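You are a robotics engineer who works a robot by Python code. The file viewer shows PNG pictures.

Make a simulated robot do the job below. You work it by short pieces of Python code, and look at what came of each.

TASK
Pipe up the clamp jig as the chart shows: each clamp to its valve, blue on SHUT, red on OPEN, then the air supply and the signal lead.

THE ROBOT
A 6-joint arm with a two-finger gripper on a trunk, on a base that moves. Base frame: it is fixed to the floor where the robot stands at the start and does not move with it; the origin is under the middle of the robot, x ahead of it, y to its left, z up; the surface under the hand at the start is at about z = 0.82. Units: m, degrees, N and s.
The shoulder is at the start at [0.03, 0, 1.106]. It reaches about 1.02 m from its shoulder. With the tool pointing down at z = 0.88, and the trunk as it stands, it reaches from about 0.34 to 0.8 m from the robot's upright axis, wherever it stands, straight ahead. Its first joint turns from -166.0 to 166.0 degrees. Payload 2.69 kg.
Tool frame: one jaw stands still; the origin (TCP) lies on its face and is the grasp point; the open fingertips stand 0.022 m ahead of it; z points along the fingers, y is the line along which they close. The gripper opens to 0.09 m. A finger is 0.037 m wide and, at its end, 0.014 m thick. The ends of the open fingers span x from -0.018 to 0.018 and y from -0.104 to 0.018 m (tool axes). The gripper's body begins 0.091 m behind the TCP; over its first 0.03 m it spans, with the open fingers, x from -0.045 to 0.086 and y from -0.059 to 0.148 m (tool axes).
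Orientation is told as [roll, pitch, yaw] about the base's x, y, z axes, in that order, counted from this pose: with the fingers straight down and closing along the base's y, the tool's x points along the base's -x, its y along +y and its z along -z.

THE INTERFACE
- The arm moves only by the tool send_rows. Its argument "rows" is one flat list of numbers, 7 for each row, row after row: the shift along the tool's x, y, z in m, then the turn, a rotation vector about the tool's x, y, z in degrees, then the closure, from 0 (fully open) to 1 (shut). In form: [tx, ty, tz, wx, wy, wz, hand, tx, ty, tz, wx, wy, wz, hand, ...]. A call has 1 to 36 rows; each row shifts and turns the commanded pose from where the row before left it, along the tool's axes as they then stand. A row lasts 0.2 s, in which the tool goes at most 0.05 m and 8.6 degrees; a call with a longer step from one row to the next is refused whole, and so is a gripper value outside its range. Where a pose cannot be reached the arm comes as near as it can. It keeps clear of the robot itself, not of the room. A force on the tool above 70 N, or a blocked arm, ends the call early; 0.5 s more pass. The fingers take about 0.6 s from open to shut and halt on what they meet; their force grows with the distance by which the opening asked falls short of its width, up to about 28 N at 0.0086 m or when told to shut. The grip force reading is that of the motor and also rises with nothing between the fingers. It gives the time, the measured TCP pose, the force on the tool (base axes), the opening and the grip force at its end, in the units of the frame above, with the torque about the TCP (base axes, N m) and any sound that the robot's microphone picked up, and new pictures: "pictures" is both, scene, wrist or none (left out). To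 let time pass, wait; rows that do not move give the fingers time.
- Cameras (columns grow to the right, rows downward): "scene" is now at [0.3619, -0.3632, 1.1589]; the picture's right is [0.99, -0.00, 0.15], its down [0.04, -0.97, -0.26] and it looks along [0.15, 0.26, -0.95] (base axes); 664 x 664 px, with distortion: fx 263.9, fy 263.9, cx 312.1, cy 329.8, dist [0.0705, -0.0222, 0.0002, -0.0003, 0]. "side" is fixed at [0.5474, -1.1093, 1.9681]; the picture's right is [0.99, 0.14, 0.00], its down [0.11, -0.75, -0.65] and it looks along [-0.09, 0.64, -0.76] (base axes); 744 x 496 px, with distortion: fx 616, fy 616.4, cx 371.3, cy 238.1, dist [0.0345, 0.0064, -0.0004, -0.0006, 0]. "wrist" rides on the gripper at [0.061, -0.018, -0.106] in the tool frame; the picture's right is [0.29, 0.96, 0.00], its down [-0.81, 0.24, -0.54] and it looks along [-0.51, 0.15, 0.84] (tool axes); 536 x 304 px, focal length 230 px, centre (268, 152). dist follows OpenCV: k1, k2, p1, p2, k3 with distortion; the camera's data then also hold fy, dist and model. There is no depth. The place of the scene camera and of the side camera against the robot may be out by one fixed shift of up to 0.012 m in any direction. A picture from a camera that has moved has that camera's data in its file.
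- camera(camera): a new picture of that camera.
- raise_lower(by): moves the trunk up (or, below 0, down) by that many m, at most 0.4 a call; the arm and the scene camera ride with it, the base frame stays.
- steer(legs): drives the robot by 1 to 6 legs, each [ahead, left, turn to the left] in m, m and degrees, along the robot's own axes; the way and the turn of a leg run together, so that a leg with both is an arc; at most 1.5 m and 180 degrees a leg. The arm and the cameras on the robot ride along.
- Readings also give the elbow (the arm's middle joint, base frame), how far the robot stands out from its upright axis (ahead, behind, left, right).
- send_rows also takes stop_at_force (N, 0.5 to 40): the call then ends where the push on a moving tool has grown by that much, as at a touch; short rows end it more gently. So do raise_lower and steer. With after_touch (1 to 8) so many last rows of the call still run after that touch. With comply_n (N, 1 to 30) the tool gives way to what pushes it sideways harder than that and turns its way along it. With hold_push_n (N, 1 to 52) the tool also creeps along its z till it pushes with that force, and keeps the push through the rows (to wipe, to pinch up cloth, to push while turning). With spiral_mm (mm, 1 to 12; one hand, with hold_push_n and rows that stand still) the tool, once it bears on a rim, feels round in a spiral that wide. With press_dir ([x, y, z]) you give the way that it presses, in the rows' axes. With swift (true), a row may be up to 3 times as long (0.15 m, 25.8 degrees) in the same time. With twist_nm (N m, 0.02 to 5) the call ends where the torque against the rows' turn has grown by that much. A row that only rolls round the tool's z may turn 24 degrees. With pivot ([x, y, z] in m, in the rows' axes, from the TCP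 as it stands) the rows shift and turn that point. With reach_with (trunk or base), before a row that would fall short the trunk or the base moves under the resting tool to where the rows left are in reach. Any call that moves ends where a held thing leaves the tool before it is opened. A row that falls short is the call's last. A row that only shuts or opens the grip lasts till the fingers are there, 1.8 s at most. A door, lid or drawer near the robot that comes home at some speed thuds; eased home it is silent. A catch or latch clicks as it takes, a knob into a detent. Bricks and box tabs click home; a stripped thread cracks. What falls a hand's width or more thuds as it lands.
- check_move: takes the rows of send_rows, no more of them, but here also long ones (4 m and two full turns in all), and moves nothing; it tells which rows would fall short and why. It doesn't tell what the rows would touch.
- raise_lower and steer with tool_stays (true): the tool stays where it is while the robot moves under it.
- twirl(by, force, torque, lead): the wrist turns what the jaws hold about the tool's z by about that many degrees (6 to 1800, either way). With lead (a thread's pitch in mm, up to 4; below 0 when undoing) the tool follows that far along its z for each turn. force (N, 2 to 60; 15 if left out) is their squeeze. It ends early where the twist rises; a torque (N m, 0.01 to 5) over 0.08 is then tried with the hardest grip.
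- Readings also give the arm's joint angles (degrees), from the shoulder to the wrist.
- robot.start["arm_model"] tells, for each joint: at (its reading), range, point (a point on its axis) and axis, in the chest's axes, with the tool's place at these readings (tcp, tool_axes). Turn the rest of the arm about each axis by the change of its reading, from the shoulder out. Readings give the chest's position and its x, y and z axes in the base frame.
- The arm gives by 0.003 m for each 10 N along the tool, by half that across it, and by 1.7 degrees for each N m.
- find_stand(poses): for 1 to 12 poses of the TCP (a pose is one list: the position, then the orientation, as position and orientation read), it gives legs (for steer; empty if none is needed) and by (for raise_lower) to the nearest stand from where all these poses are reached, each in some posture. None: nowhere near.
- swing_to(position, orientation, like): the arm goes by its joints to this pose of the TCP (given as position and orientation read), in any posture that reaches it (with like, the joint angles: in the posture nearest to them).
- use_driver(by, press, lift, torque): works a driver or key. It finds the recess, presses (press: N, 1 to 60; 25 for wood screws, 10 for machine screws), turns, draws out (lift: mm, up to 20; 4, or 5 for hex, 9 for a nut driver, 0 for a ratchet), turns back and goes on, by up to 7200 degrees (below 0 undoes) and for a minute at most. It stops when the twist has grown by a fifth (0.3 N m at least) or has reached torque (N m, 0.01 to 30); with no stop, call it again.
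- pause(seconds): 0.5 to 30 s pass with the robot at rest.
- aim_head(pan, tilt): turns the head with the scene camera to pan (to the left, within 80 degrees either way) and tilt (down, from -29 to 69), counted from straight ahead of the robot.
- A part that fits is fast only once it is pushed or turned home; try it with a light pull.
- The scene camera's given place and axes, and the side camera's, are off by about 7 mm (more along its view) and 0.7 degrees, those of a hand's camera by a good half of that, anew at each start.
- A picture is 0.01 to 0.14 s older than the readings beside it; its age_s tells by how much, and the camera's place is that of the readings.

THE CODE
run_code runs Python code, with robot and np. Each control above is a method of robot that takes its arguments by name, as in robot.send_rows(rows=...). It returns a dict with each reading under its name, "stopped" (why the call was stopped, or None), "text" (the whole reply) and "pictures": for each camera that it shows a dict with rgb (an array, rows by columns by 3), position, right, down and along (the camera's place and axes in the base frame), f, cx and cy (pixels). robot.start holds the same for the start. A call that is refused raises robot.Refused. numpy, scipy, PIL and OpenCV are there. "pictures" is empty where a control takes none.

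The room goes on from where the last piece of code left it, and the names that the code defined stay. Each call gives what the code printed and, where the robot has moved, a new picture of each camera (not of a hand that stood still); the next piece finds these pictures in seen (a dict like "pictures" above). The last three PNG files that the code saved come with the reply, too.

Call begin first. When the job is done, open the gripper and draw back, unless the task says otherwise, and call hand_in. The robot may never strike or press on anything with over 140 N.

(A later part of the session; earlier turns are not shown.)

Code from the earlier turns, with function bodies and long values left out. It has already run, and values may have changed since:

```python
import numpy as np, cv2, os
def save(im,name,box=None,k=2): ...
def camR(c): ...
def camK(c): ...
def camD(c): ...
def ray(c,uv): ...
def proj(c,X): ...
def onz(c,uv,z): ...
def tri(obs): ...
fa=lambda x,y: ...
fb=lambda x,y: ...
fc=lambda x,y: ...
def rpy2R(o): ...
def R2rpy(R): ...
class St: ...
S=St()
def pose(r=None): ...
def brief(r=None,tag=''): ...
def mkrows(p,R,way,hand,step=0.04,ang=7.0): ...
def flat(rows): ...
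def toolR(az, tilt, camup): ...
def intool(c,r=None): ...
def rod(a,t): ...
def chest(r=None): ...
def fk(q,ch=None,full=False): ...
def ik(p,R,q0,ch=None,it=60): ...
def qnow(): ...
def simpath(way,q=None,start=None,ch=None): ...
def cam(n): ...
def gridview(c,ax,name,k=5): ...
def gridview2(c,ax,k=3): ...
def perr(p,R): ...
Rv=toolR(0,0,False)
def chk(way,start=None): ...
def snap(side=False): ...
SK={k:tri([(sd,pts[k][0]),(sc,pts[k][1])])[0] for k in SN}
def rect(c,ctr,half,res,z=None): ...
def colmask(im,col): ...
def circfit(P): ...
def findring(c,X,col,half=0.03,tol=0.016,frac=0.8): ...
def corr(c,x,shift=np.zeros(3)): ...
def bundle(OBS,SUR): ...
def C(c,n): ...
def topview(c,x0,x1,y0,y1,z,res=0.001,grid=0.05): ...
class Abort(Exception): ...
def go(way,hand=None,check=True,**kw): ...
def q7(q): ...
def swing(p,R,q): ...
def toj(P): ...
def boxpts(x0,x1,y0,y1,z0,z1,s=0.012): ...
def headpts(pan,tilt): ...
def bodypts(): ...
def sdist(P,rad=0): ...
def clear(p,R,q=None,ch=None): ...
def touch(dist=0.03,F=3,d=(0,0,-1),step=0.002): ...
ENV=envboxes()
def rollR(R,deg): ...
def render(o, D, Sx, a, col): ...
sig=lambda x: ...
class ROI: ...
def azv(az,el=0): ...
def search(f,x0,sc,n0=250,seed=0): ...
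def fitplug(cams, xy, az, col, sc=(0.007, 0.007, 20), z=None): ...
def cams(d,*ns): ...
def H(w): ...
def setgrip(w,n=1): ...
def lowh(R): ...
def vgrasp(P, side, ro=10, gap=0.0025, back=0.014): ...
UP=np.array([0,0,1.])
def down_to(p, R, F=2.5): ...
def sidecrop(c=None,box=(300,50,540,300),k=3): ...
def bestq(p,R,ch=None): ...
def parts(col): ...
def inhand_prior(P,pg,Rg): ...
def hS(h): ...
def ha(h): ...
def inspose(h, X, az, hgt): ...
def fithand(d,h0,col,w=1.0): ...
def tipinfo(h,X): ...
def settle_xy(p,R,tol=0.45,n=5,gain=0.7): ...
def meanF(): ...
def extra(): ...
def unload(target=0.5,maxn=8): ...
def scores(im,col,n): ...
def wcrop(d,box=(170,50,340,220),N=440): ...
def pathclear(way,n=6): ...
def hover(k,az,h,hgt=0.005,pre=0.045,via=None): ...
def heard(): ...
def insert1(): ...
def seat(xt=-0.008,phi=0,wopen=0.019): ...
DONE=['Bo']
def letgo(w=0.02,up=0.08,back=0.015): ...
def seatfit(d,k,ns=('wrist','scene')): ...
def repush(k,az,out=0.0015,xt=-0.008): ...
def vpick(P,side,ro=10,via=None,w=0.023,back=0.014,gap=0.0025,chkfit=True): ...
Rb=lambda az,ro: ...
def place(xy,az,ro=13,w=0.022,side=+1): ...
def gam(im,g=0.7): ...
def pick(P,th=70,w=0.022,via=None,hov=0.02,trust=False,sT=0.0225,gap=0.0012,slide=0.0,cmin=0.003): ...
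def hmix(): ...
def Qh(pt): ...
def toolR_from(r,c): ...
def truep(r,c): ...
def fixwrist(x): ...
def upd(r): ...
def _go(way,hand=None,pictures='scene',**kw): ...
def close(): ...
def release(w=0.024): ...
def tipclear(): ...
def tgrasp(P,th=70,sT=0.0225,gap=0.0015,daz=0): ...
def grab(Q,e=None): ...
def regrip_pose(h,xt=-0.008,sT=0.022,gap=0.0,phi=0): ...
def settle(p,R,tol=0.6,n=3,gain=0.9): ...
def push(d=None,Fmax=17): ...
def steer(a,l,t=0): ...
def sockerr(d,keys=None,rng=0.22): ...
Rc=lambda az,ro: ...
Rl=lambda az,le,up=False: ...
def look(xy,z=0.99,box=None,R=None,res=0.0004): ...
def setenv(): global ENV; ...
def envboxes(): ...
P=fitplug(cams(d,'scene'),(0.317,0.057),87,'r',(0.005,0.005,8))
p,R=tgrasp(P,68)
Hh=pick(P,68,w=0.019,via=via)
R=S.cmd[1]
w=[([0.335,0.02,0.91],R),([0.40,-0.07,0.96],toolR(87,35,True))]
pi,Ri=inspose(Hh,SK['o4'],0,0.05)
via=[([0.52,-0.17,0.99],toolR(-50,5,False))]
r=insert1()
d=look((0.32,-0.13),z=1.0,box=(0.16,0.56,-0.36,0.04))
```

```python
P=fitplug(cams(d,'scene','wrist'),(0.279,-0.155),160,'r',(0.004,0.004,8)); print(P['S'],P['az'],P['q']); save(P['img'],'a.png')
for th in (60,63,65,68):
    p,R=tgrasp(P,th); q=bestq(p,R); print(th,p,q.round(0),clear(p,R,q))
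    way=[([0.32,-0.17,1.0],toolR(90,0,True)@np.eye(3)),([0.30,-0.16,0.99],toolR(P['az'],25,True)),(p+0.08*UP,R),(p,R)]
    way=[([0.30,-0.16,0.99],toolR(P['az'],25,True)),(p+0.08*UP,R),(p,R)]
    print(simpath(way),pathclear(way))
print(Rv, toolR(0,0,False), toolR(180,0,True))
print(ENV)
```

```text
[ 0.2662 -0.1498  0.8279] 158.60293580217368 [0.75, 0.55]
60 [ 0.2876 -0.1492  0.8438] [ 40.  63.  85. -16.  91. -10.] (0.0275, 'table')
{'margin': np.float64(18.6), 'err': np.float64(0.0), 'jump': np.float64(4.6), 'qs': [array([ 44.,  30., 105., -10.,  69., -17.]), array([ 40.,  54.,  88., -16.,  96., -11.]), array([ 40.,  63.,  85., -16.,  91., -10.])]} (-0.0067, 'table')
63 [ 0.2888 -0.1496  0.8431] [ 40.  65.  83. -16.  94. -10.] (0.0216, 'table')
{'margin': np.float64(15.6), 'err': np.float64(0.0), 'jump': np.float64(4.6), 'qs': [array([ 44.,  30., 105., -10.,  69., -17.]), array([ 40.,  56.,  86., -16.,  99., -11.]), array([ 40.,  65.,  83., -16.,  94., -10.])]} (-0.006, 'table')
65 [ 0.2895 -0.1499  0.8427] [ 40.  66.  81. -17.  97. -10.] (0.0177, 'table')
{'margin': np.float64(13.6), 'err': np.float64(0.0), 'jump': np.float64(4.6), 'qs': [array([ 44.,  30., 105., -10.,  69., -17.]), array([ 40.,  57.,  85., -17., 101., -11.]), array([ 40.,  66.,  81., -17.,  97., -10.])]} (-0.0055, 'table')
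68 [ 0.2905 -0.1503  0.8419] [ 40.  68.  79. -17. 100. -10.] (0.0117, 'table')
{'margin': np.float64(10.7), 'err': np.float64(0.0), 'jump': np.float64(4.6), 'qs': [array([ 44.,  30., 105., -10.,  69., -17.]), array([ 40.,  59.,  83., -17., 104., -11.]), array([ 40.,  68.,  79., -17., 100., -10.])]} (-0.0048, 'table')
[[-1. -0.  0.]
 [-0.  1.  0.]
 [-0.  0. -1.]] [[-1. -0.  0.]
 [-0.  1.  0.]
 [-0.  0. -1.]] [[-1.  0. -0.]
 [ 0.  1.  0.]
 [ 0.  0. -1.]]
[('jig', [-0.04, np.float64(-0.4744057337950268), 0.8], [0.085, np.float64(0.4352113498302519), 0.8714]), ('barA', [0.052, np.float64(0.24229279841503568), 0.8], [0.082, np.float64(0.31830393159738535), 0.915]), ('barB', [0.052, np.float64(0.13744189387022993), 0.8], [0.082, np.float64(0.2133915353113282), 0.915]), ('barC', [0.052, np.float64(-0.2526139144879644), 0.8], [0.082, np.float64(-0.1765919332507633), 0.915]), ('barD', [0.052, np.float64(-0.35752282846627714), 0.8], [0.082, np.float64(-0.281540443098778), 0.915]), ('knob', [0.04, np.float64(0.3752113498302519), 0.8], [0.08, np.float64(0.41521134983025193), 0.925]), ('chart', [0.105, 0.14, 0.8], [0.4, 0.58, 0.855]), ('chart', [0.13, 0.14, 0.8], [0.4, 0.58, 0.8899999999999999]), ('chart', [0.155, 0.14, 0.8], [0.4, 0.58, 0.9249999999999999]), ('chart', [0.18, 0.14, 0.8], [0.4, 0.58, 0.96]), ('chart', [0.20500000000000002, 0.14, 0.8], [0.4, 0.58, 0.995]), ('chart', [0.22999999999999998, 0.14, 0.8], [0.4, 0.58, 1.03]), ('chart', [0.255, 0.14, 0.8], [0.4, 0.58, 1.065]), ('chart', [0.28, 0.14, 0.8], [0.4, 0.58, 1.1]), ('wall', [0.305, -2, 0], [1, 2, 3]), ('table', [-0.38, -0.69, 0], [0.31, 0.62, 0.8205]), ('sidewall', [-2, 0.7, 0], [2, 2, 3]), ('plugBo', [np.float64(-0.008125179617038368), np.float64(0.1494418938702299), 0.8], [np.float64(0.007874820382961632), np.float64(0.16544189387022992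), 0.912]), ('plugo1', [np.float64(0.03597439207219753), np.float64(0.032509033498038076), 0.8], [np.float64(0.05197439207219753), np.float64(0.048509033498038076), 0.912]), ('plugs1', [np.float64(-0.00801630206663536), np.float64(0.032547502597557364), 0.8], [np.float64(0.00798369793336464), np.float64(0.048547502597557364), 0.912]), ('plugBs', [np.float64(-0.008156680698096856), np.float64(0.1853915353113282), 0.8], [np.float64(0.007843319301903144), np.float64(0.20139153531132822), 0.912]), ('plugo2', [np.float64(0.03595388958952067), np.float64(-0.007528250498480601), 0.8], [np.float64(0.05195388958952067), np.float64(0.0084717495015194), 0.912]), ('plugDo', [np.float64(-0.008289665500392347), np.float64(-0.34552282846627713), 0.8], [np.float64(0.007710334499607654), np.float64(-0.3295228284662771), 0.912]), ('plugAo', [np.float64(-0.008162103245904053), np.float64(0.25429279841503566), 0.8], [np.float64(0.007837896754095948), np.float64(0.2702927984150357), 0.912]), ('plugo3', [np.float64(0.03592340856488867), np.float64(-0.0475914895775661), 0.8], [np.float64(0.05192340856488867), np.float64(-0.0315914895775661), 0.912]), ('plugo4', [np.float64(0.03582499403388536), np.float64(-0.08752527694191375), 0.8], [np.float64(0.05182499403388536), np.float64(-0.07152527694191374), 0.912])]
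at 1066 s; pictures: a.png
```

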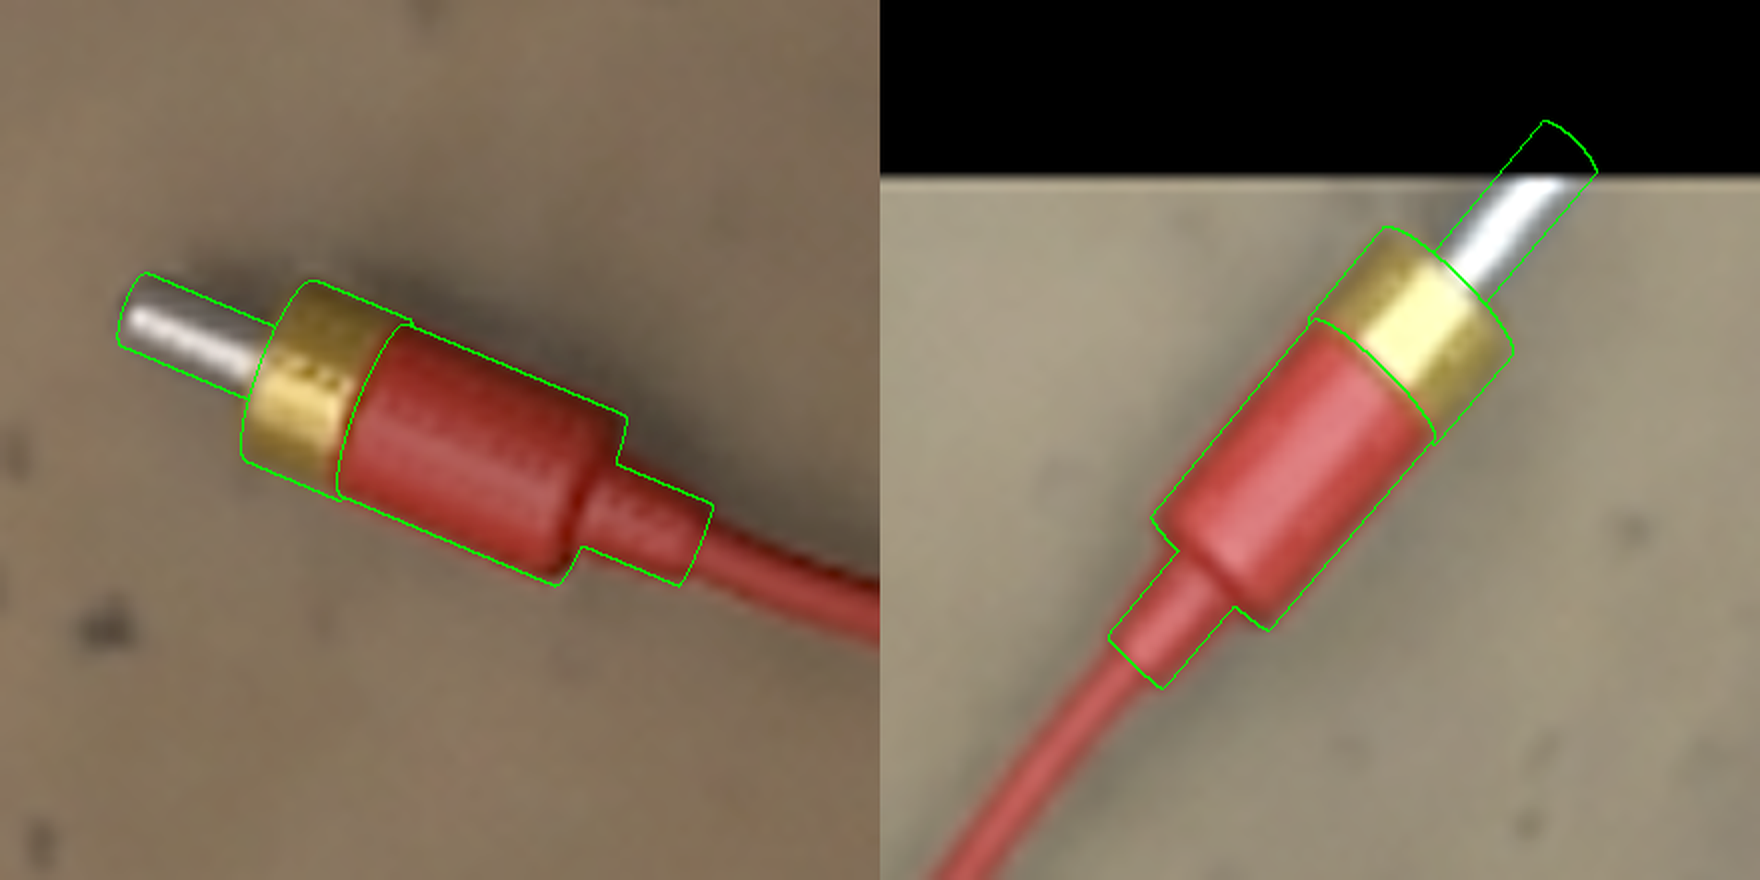

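```python
p,R=tgrasp(P,63); B=bodypts()@R.T+p
i=np.argsort(-B[:,1])[:5]; print(B[i])
print(C(d['scene'],'scene').__dict__ if hasattr(C(d['scene'],'scene'),'__dict__') else C(d['scene'],'scene'))
pp,RR=pose(); c=RR.T@(np.array(d['scene']['position'])-pp); print(c,p+R@c)
```

```text
[[ 0.3564 -0.0659  0.9189]
 [ 0.3735 -0.0676  0.9239]
 [ 0.3611 -0.0677  0.9021]
 [ 0.3907 -0.0694  0.929 ]
 [ 0.3783 -0.0695  0.9072]]
{'position': array([ 0.3328, -0.1359,  1.0678]), 'right': array([ 0.9834, -0.003 , -0.1817]), 'down': array([ 0.0454, -0.9641,  0.2617]), 'along': array([-0.176 , -0.2656, -0.9479]), 'f': np.float64(263.9847403256007), 'cx': 312.1, 'cy': 329.8, 'fy': np.float64(263.9847403256007), 'dist': array([ 0.0705, -0.0222,  0.0002, -0.0003,  0.    ]), 'model': 'radial', 'age_s': 0.085, 'rgb': array([[[ 22,  25,  22],
        [ 20,  23,  21],
        [ 19,  22,  19],
        ...,
        [ 88,  69,  45],
        [ 88,  70,  46],
        [ 86,  69,  45]],

       [[ 21,  24,  21],
        [ 20,  24,  21],
        [ 19,  22,  19],
        ...,
        [ 88,  70,  46],
        [ 89,  72,  48],
        [ 88,  70,  47]],

       [[ 21,  24,  21],
        [ 19,  22,  19],
        [ 19,  21,  18],
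        ...,
        [ 88,  70,  47],
        [ 89,  71,  48],
        [ 89,  70,  47]],

       ...,

       [[ 93,  87,  75],
        [ 99,  92,  80],
        [ 97,  90,  79],
        ...,
        [165, 160, 150],
        [163, 157, 148],
        [165, 158, 149]],

       [[ 92,  86,  74],
        [ 95,  88,  77],
        [ 96,  89,  78],
        ...,
        [163, 158, 148],
        [163, 157, 148],
        [163, 155, 148]],

       [[ 89,  83,  71],
        [ 92,  84,  73],
        [ 94,  86,  75],
        ...,
        [162, 157, 148],
        [163, 157, 149],
        [163, 156, 149]]], shape=(664, 664, 3), dtype=uint8)}
[ 0.0199  0.0857 -0.052 ] [ 0.3548 -0.0834  0.8845]
at 1066 s; pictures: none, as the robot has not moved
```

```python
Hh=pick(P,th=63,w=0.022,via=[([0.30,-0.16,0.99],toolR(P['az'],25,True))])
print(Hh); brief()
```

```text
pick [ 0.2887 -0.1499  0.8431] clear (0.0216, 'table')
refit [0.1 0.1 0. ] 0.3 [0.71]
down: dz 0.3 xy err [ 0.4 -0.2] F [-0.4, -1.6, 1.0] True
width 0.013 27.3 prior [-0.0045 -0.0069  0.0253 63.0659  0.    ] fit [-0.0053 -0.0066  0.025  62.1887 -1.6107] 0.63
[-0.0049 -0.0066  0.0251 62.6273 -1.6107]
 t 1079.6 p [0.28772, -0.14918, 0.863] o [0.58, 63.07, -20.553] F [0.2, 0.3, -0.4] w 0.013 g 27.3 q [40.0, 61.5, 0.0, 85.2, -16.4, 94.7, -10.3] 
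   >> mean force: [0.38, -0.11, 0.01] | joints allow a turn about the tool's z of: [180.0, -160.0]
at 1080 s; pictures: scene, wrist, side, a.png
```

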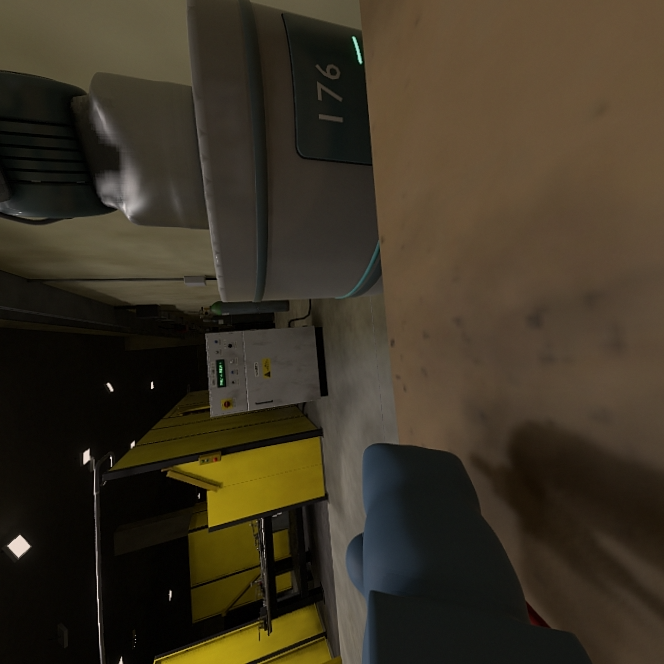

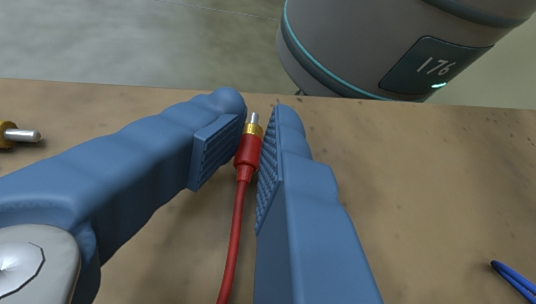

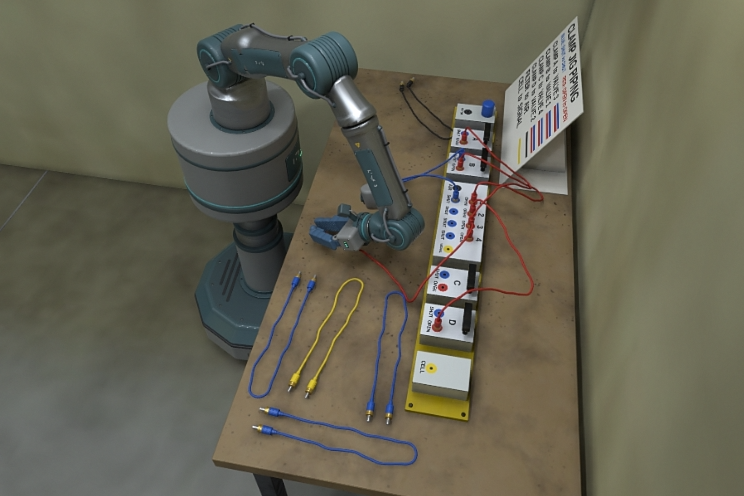

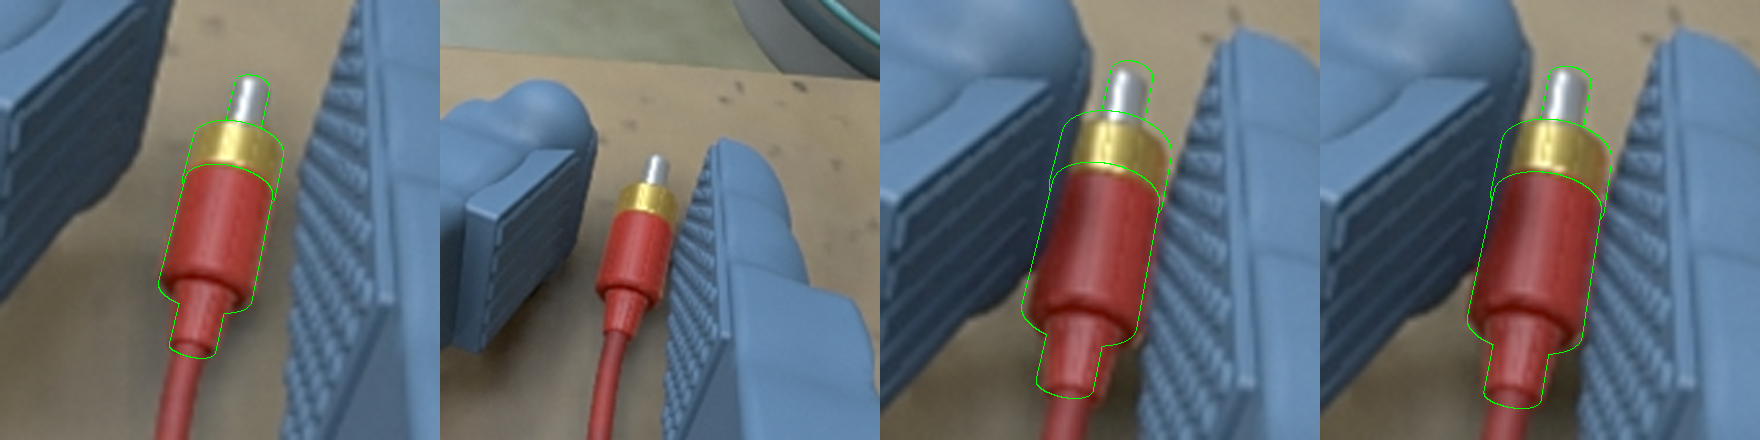

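```python
R0=S.cmd[1]
way=[(S.cmd[0]+np.array([0.02,0,0.08]),R0),([0.42,-0.12,1.08],toolR(P['az'],25,True)),([0.48,-0.08,1.16],toolR(0,0,False))]
print(simpath(way),pathclear(way))
go(way,step=0.015,ang=5); print(meanF())
steer(-0.007,-0.2); print(meanF())
way=[([0.58,-0.25,1.22],toolR(0,15,False)),([0.77,-0.27,1.2],toolR(0,27,False)),([0.79,-0.30,1.05],toolR(0,27,False))]
print(simpath(way),pathclear(way))
brief()
```

```text
{'margin': np.float64(-34.6), 'err': np.float64(0.0), 'jump': np.float64(54.9), 'qs': [array([ 39.,  55.,  83., -16., 103., -12.]), array([ 33.,  32.,  85.,  -5.,  88., -10.]), array([ 28.,  18.,  91.,   0.,  71., -28.])]} (0.0276, 'table')
[-0.1  0.3 -0.3]
[-0.0242, -0.0262, 0.4] None 
[-0.6 -1.  -0.9]
{'margin': np.float64(34.6), 'err': np.float64(0.0), 'jump': np.float64(6.8), 'qs': [array([ 24.,  21.,  78.,   7.,  67., -25.]), array([ 21.,  49.,  37.,  10.,  69., -22.]), array([ 22.,  55.,  47.,  12.,  53., -27.])]} (0.0713, 'wall')
 t 1087.3 p [0.47276, -0.2732, 1.1609] o [-35.265, -56.223, 40.418] F [-0.6, -1.0, -0.9] w 0.013 g 27.9 q [28.1, 17.3, 0.0, 91.1, 0.2, 71.5, -27.8]
at 1087 s; pictures: scene, wrist, side
```

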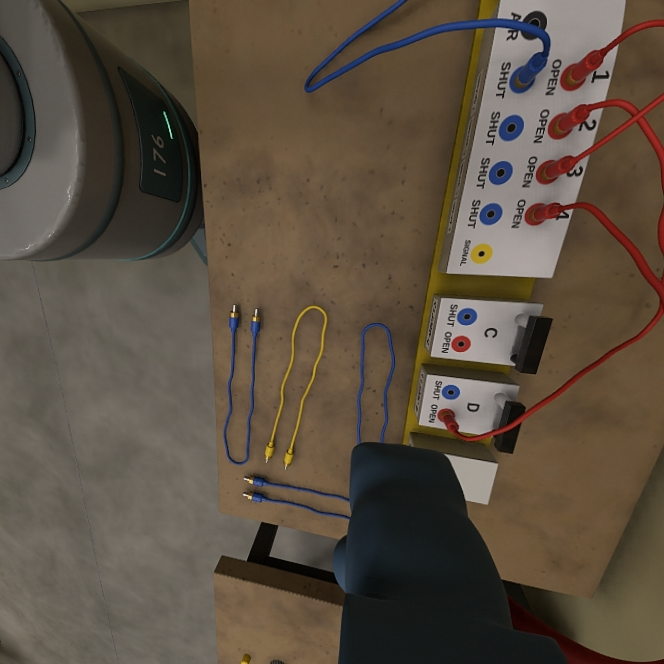

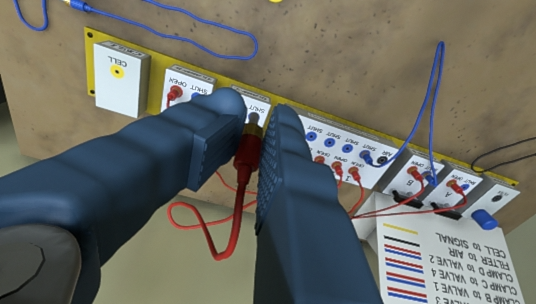

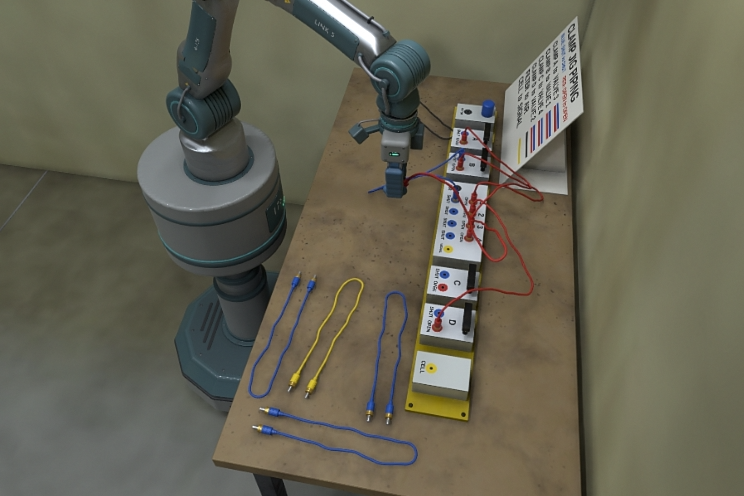

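```python
print(S.r['text'][:1500])
print(S.cmd)
r=robot.pause(seconds=0.5); print(r['position'],r['orientation'])
```

```text
clock: 1087.3
position: [0.4724, -0.2722, 1.1609]
orientation: [0.2, 0.0, 0.0]
force: [-0.6, -1.0, -0.9]
wrist_torque: [0.02, 0.03, 0.01]
width: 0.013
gripper_force: 27.9
joint angles: [28.1, 17.3, 0.0, 91.1, 0.2, 71.5, -27.8]
elbow: [0.1438, -0.1026, 1.4825]
trunk travel left (down, up): [-0.175, 0.365]
robot x, y, heading: [-0.0242, -0.0262, 0.4]
stands out: [0.552, 0.27, 0.27, 0.309]
chest position: [-0.0233, -0.028, 1.105]
chest axes: [[1.0, 0.0051, -0.0025], [-0.0051, 1.0, 0.0014], [0.0025, -0.0014, 1.0]]
head pan, tilt: [10.1, 14.9]
(array([ 0.4728, -0.2732,  1.1609]), array([[-1.    ,  0.0007,  0.0001],
       [ 0.0007,  1.    ,  0.0024],
       [-0.0001,  0.0024, -1.    ]]))
[0.4732, -0.2727, 1.1617] [0.1, 0.0, 0.0]
at 1088 s; pictures: scene, wrist, side
```

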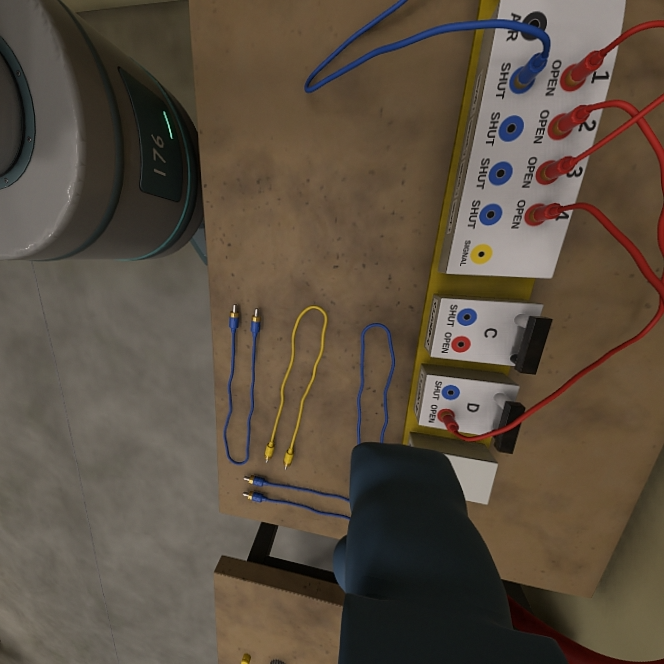

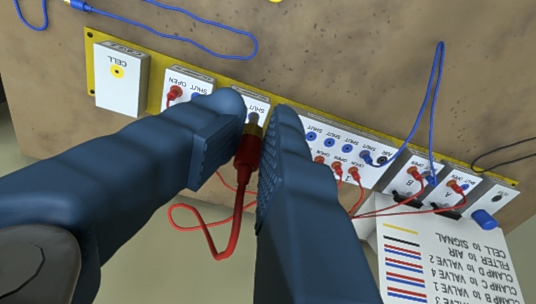

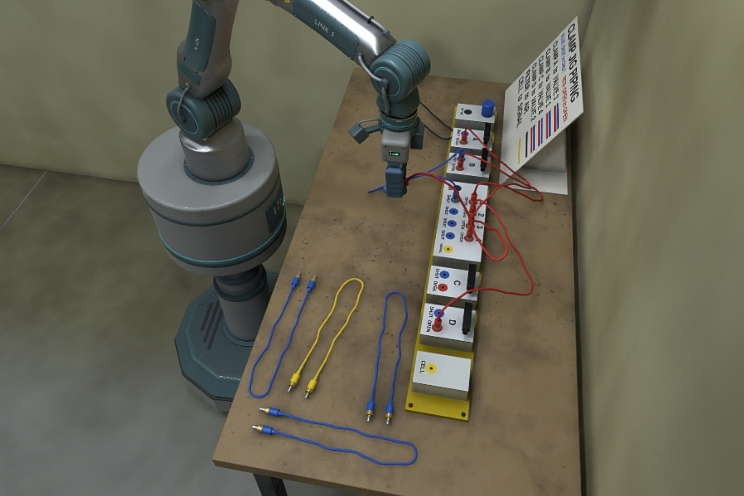

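```python
R0=np.diag([-1.,1,-1])
d=snap(); S.cmd=pose(); brief(); print(S.cmd); print(sockerr(d))
h2,q,im=fithand(d,Hh,'r'); print(Hh,h2,q); save(im,'a.png')
way=[([0.58,-0.25,1.22],toolR(0,15,False)),([0.77,-0.27,1.2],toolR(0,27,False)),([0.79,-0.30,1.05],toolR(0,27,False))]
print(simpath(way),pathclear(way))
```

```text
t 1088.4 p [0.47269, -0.27255, 1.16108] o [0.087, -0.01, -0.027] F [-0.6, 0.3, -1.2] w 0.013 g 28.3 q [28.1, 17.3, 0.0, 91.1, 0.1, 71.5, -27.8] 
   >> mean force: [-0.17, -0.28, -0.25] | joints allow a turn about the tool's z of: [200.0, -140.0]
(array([ 0.4727, -0.2726,  1.1611]), array([[-1.    ,  0.0005,  0.0002],
       [ 0.0005,  1.    ,  0.0015],
       [-0.0002,  0.0015, -1.    ]]))
{'wrist': [], 'scene': []}
[-0.0049 -0.0066  0.0251 62.6273 -1.6107] [-0.0057 -0.0065  0.0254 62.3987 -1.4362] 0.55
{'margin': np.float64(34.5), 'err': np.float64(0.0), 'jump': np.float64(6.8), 'qs': [array([ 24.,  21.,  77.,   7.,  67., -26.]), array([ 21.,  49.,  36.,  10.,  69., -22.]), array([ 22.,  56.,  47.,  12.,  53., -27.])]} (0.0713, 'wall')
at 1088 s; pictures: scene, wrist, side, a.png
```

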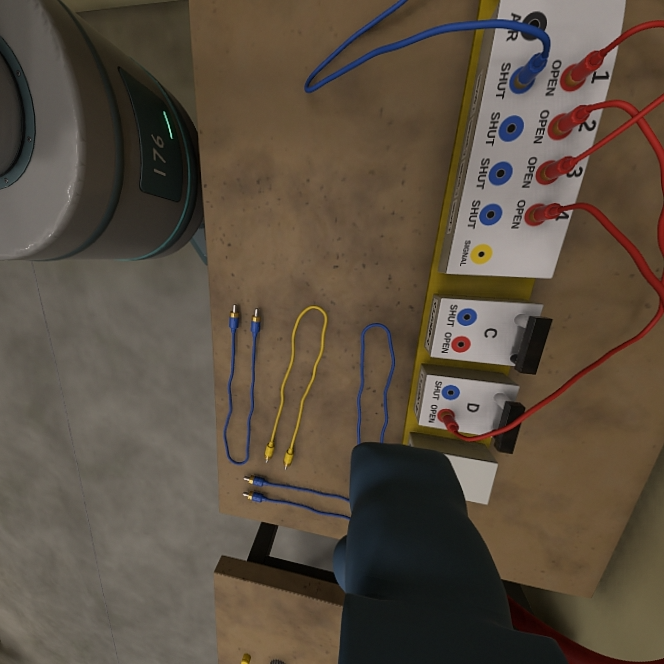

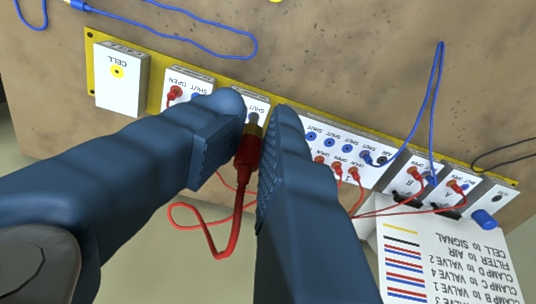

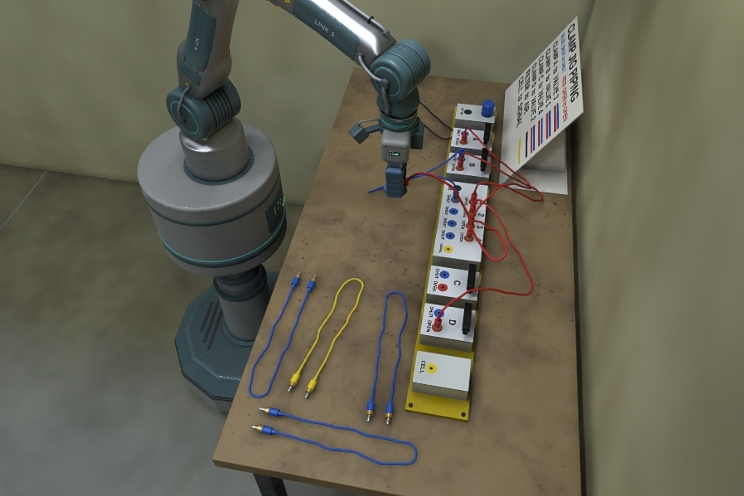

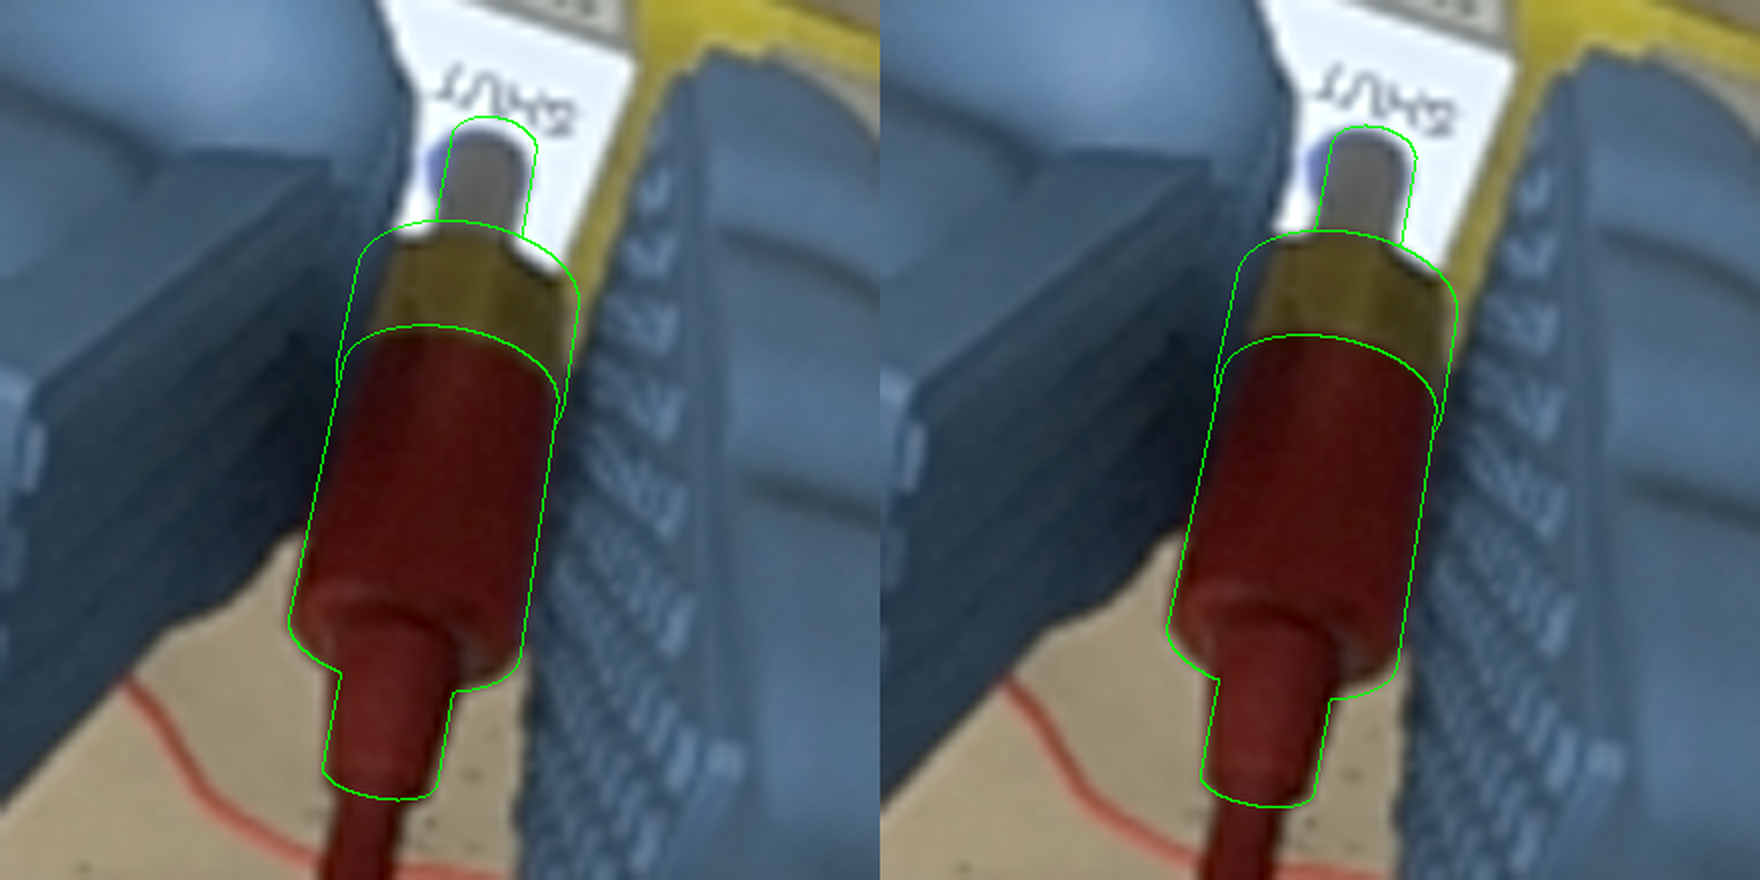

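```python
Hh=(np.array(Hh)+np.array(h2))/2
way=[([0.6,-0.28,1.2],toolR(0,20,False)),([0.75,-0.29,1.16],toolR(0,27,False)),([0.76,-0.30,1.04],toolR(0,27,False))]
go(way,step=0.015,ang=5); print(meanF())
hover('Co',0,Hh,via=[([0.62,-0.295,1.0],toolR(0,27,False))])
```

```text
[-0.1  0.   0.7]
clear (0.0311, 'barC') (0.0726, 'jig')
{'wrist': [('Cs', array([ 0.3, -0. ])), ('Co', array([0.2, 0. ])), ('Ds', array([ 0.3, -0.1]))], 'scene': [('s4', array([ 0.1, -0.2])), ('SIG', array([ 0.1, -0.3])), ('Cs', array([ 0.1, -0.3])), ('Co', array([ 0.1, -0.4]))]}
tip [0.1 0.2 5.4] [ 0.03  0.17 -0.05] [31.3, 37.2, 0.0, 107.4, 52.5, 18.9, -78.6]
at 1104 s; pictures: scene, wrist, side, a.png
```

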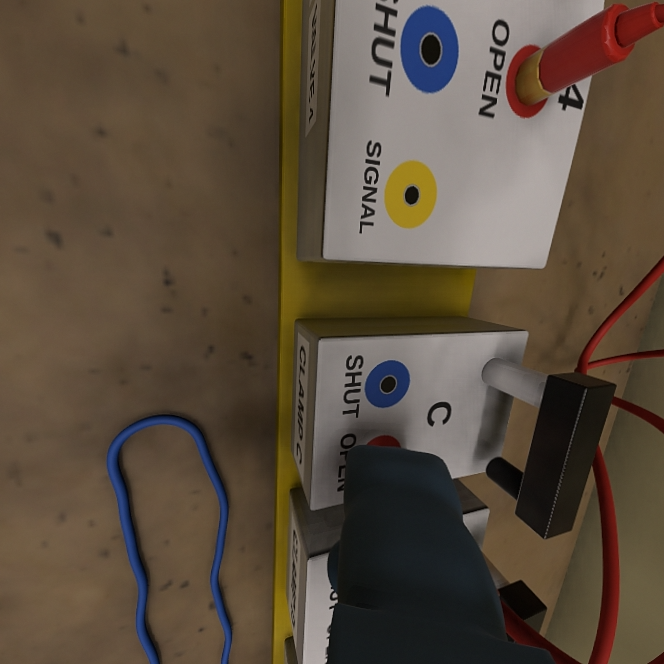

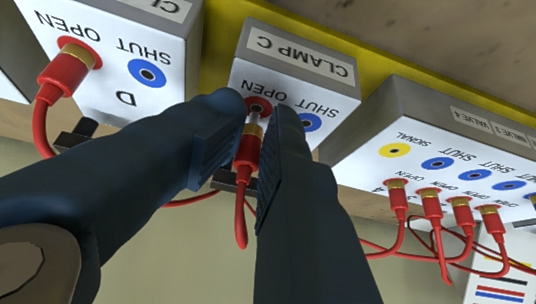

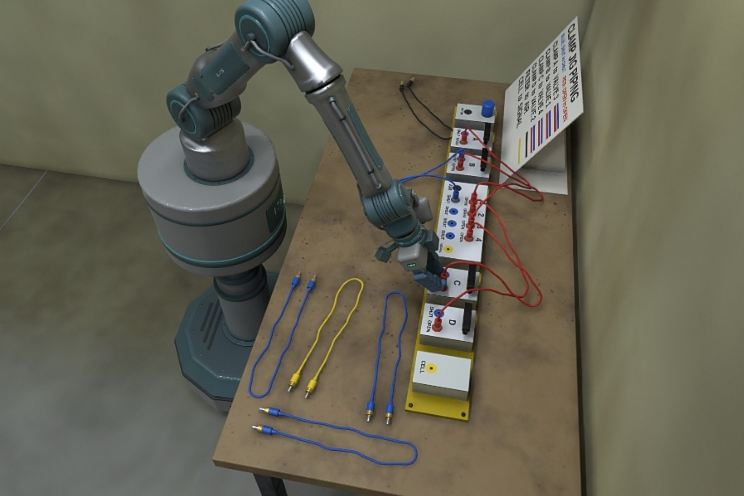

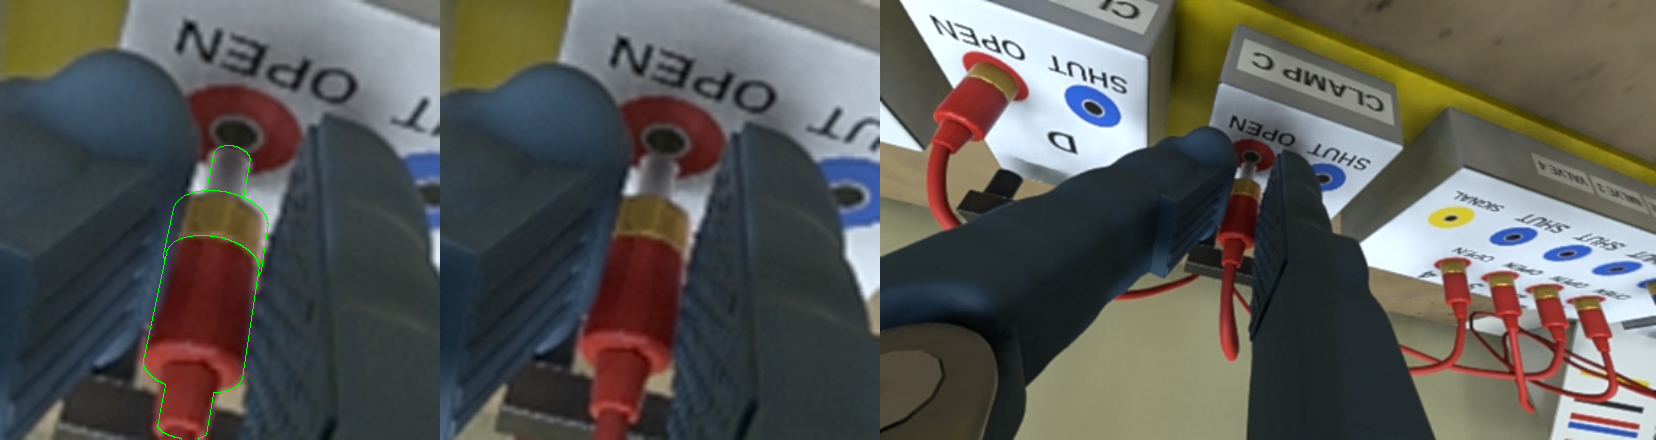

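```python
def finish(xt=-0.009,**kw):
    if insert1():
        if seat(xt=xt,**kw):
            letgo(); setenv(); return True
    return False
print(finish()); brief()
```

```text
in [-0.   0.7 -5.9] [ 2.73 -1.22  3.77] tipclear 0.7 3.8/-0.7 2.0/-0.5 0.6/-0.1 -1.0/-0.2 -2.2/0.5 -2.9/1.4 -4.0/3.8 -4.4/4.4 -5.9/3.8
regrip [ 0.6  0.7 -5.8] [0.05 0.05 0.12] 0.0132 27.7
['heard: snap'] [  0.5   0.3 -11.6]
push [  0.4   0.2 -12.4] [-5.57  2.13 20.31] tipclear 5.0 -5.8/1.9 -6.1/6.4 -6.6/8.6 -7.2/10.4 -7.9/12.4 -8.8/15.0 -11.6/13.0 -12.4/16.4 -12.4/20.3
eased [1.   0.88 3.17] [  0.3   0.2 -12.4] []
['Bo', 'o1', 's1', 'Bs', 'o2', 'Do', 'Ao', 'o3', 'o4', 'Co'] [-0.2, 0.8, -0.4] []
True
 t 1133.7 p [0.56007, -0.29213, 0.97829] o [-0.149, -0.161, 0.067] F [-0.2, 0.8, -0.4] w 0.0202 g 0.0 q [25.9, 38.1, 0.0, 86.7, 0.0, 54.7, -25.6] 
   >> joints allow a turn about the tool's z of: [190.0, -140.0]
at 1134 s; pictures: scene, wrist, side, a.png
```

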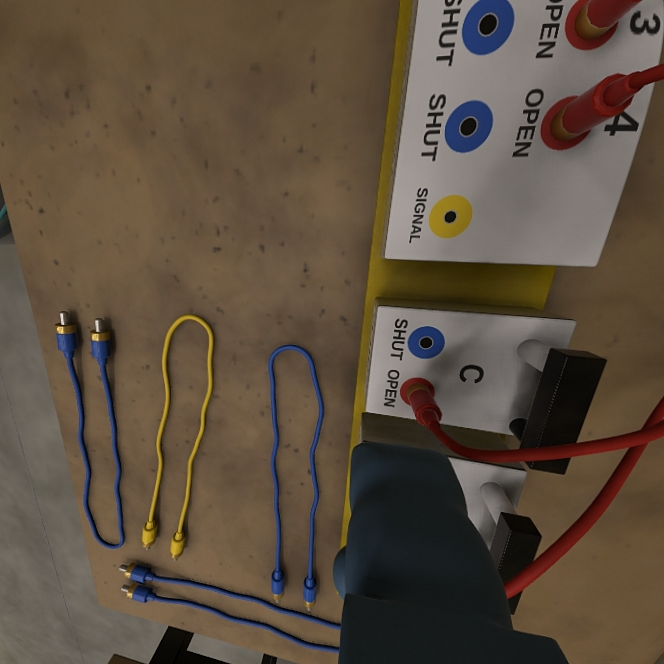

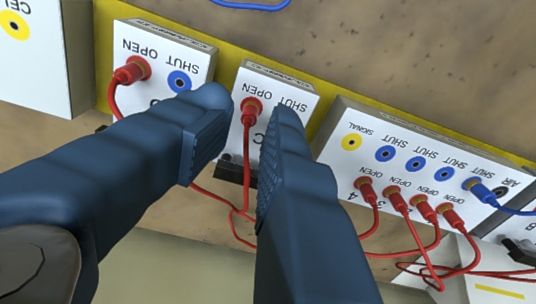

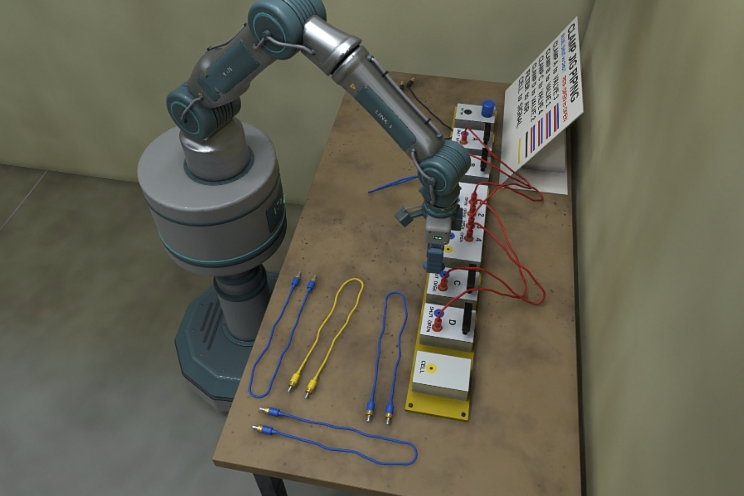

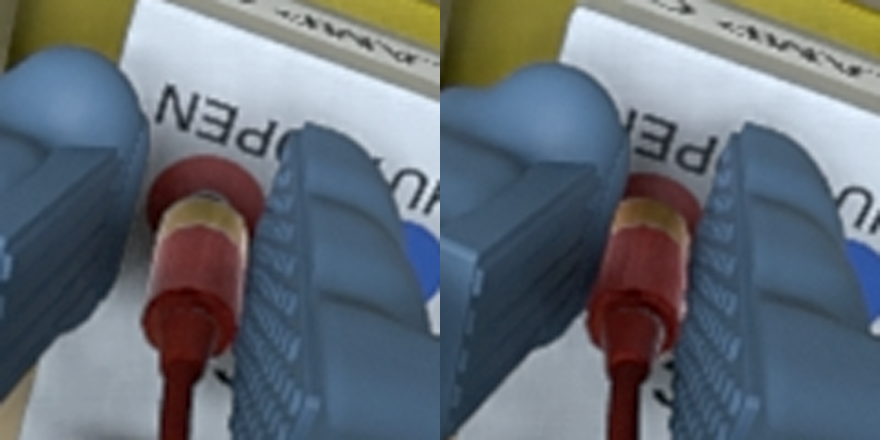

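```python
go([(np.r_[S.cmd[0][:2],1.08],S.cmd[1]),([0.47,-0.33,1.1],Rv)])
steer(-0.005,-0.19)
d=look((0.45,-0.55),z=0.99,box=(0.22,0.62,-0.72,-0.32)); brief()
```

```text
[-0.0319, -0.2135, 0.0] None 
 t 1139.3 p [0.47849, -0.64109, 0.9879] o [0.025, -0.085, -0.276] F [0.5, 0.0, -0.2] w 0.0202 g 0.1 q [41.8, 40.9, 0.0, 79.9, 0.1, 58.9, -41.6] 
   >> mean force: [0.19, 0.46, 0.15] | joints allow a turn about the tool's z of: [210.0, -130.0]
at 1139 s; pictures: scene, wrist, side, c.png
```

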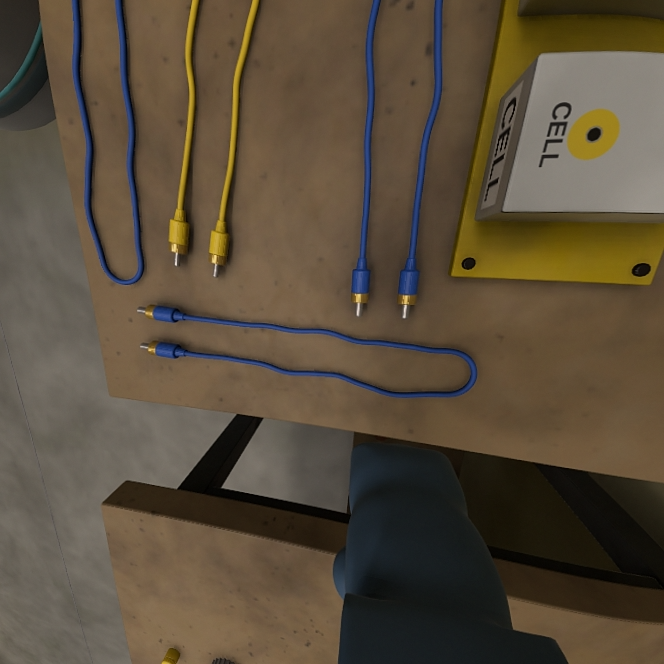

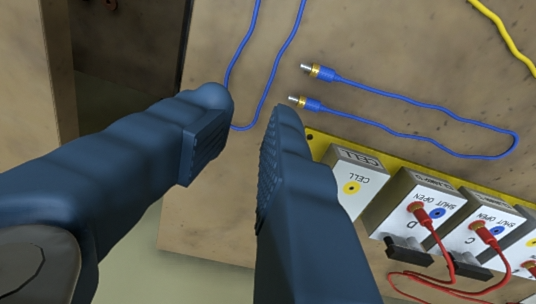

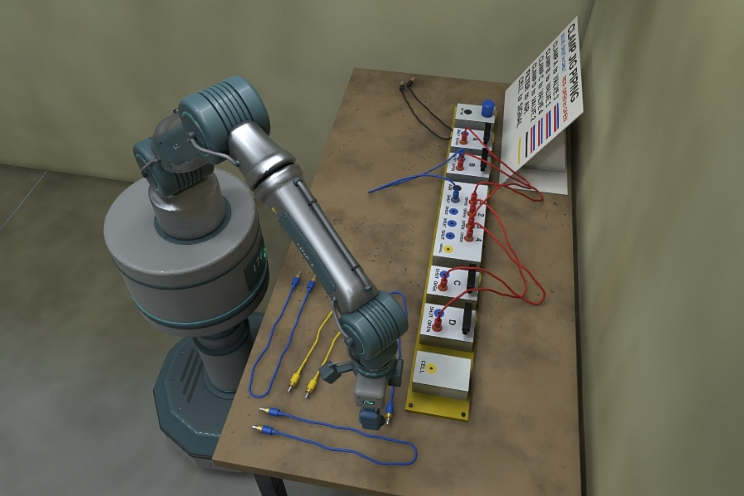

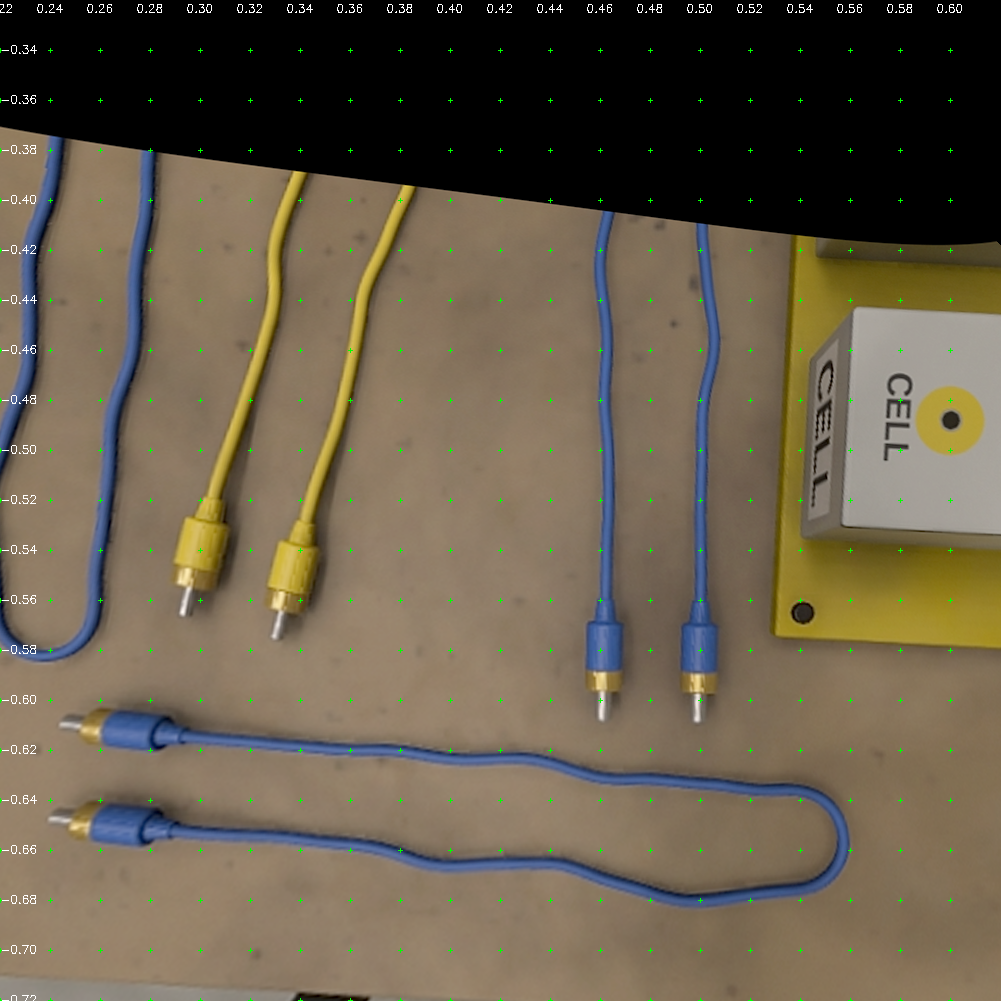

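```python
P=fitplug(cams(d,'scene','wrist'),(0.4615,-0.582),-91,'b',(0.004,0.004,8)); print(P['S'],P['az'],P['q'])
P2=fitplug(cams(d,'scene','wrist'),(0.500,-0.583),-91,'b',(0.004,0.004,8)); print(P2['S'],P2['az'],P2['q']); save(np.vstack([P['img'],P2['img']]),'a.png',None,1)
for PP in (P,P2):
  for th in (52,56,60,63,66):
    p,R=tgrasp(PP,th); q=bestq(p,R); print(th,p,q.round(0),clear(p,R,q))
p,R=tgrasp(P,63)
way=[([0.46,-0.58,1.0],toolR(P['az'],25,True)),(p+0.08*UP,R),(p,R)]
print(simpath(way))
way=[([0.46,-0.6,1.02],toolR(-135,0,True)),([0.46,-0.58,1.0],toolR(P['az'],25,True)),(p+0.08*UP,R),(p,R)]
print(simpath(way))
```

```text
[ 0.4614 -0.5949  0.8279] -91.22608845438629 [0.42, 0.19]
[ 0.499  -0.5958  0.8279] -91.61697787973424 [0.46, 0.19]
52 [ 0.4533 -0.5787  0.8452] [ 21.  50. 112. -95.  48. -23.] (0.0181, 'jig')
56 [ 0.4534 -0.5768  0.8446] [ 20.  52. 112. -97.  52. -20.] (0.0168, 'jig')
60 [ 0.4534 -0.575   0.8438] [ 19.  54. 112. -99.  57. -17.] (0.0168, 'jig')
63 [ 0.4534 -0.5738  0.8431] [ 18.  55. 111. -99.  60. -15.] (0.0169, 'jig')
66 [ 0.4535 -0.5726  0.8424] [  17.   57.  111. -100.   63.  -13.] (0.0157, 'table')
52 [ 0.4911 -0.5796  0.8452] [ 20.  53. 105. -89.  48. -29.] (0.0073, 'jig')
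56 [ 0.4911 -0.5777  0.8446] [ 19.  54. 105. -92.  52. -26.] (0.0008, 'jig')
60 [ 0.4912 -0.5759  0.8438] [ 17.  56. 104. -94.  57. -23.] (-0.0059, 'jig')
63 [ 0.4912 -0.5747  0.8431] [ 17.  57. 104. -95.  60. -21.] (-0.0111, 'jig')
66 [ 0.4912 -0.5735  0.8424] [ 16.  59. 104. -96.  63. -19.] (-0.0163, 'jig')
{'margin': np.float64(32.2), 'err': np.float64(0.0), 'jump': np.float64(8.8), 'qs': [array([ 30.,  29., 104., -35.,  40., -93.]), array([ 18.,  45., 115., -95.,  59., -23.]), array([ 18.,  55., 111., -99.,  60., -15.])]}
{'margin': np.float64(32.2), 'err': np.float64(0.0), 'jump': np.float64(8.8), 'qs': [array([ 40.,  34.,  87.,   0.,  58., -85.]), array([ 30.,  29., 104., -35.,  40., -93.]), array([ 18.,  45., 115., -95.,  59., -23.]), array([ 18.,  55., 111., -99.,  60., -15.])]}
at 1139 s; pictures: a.png
```

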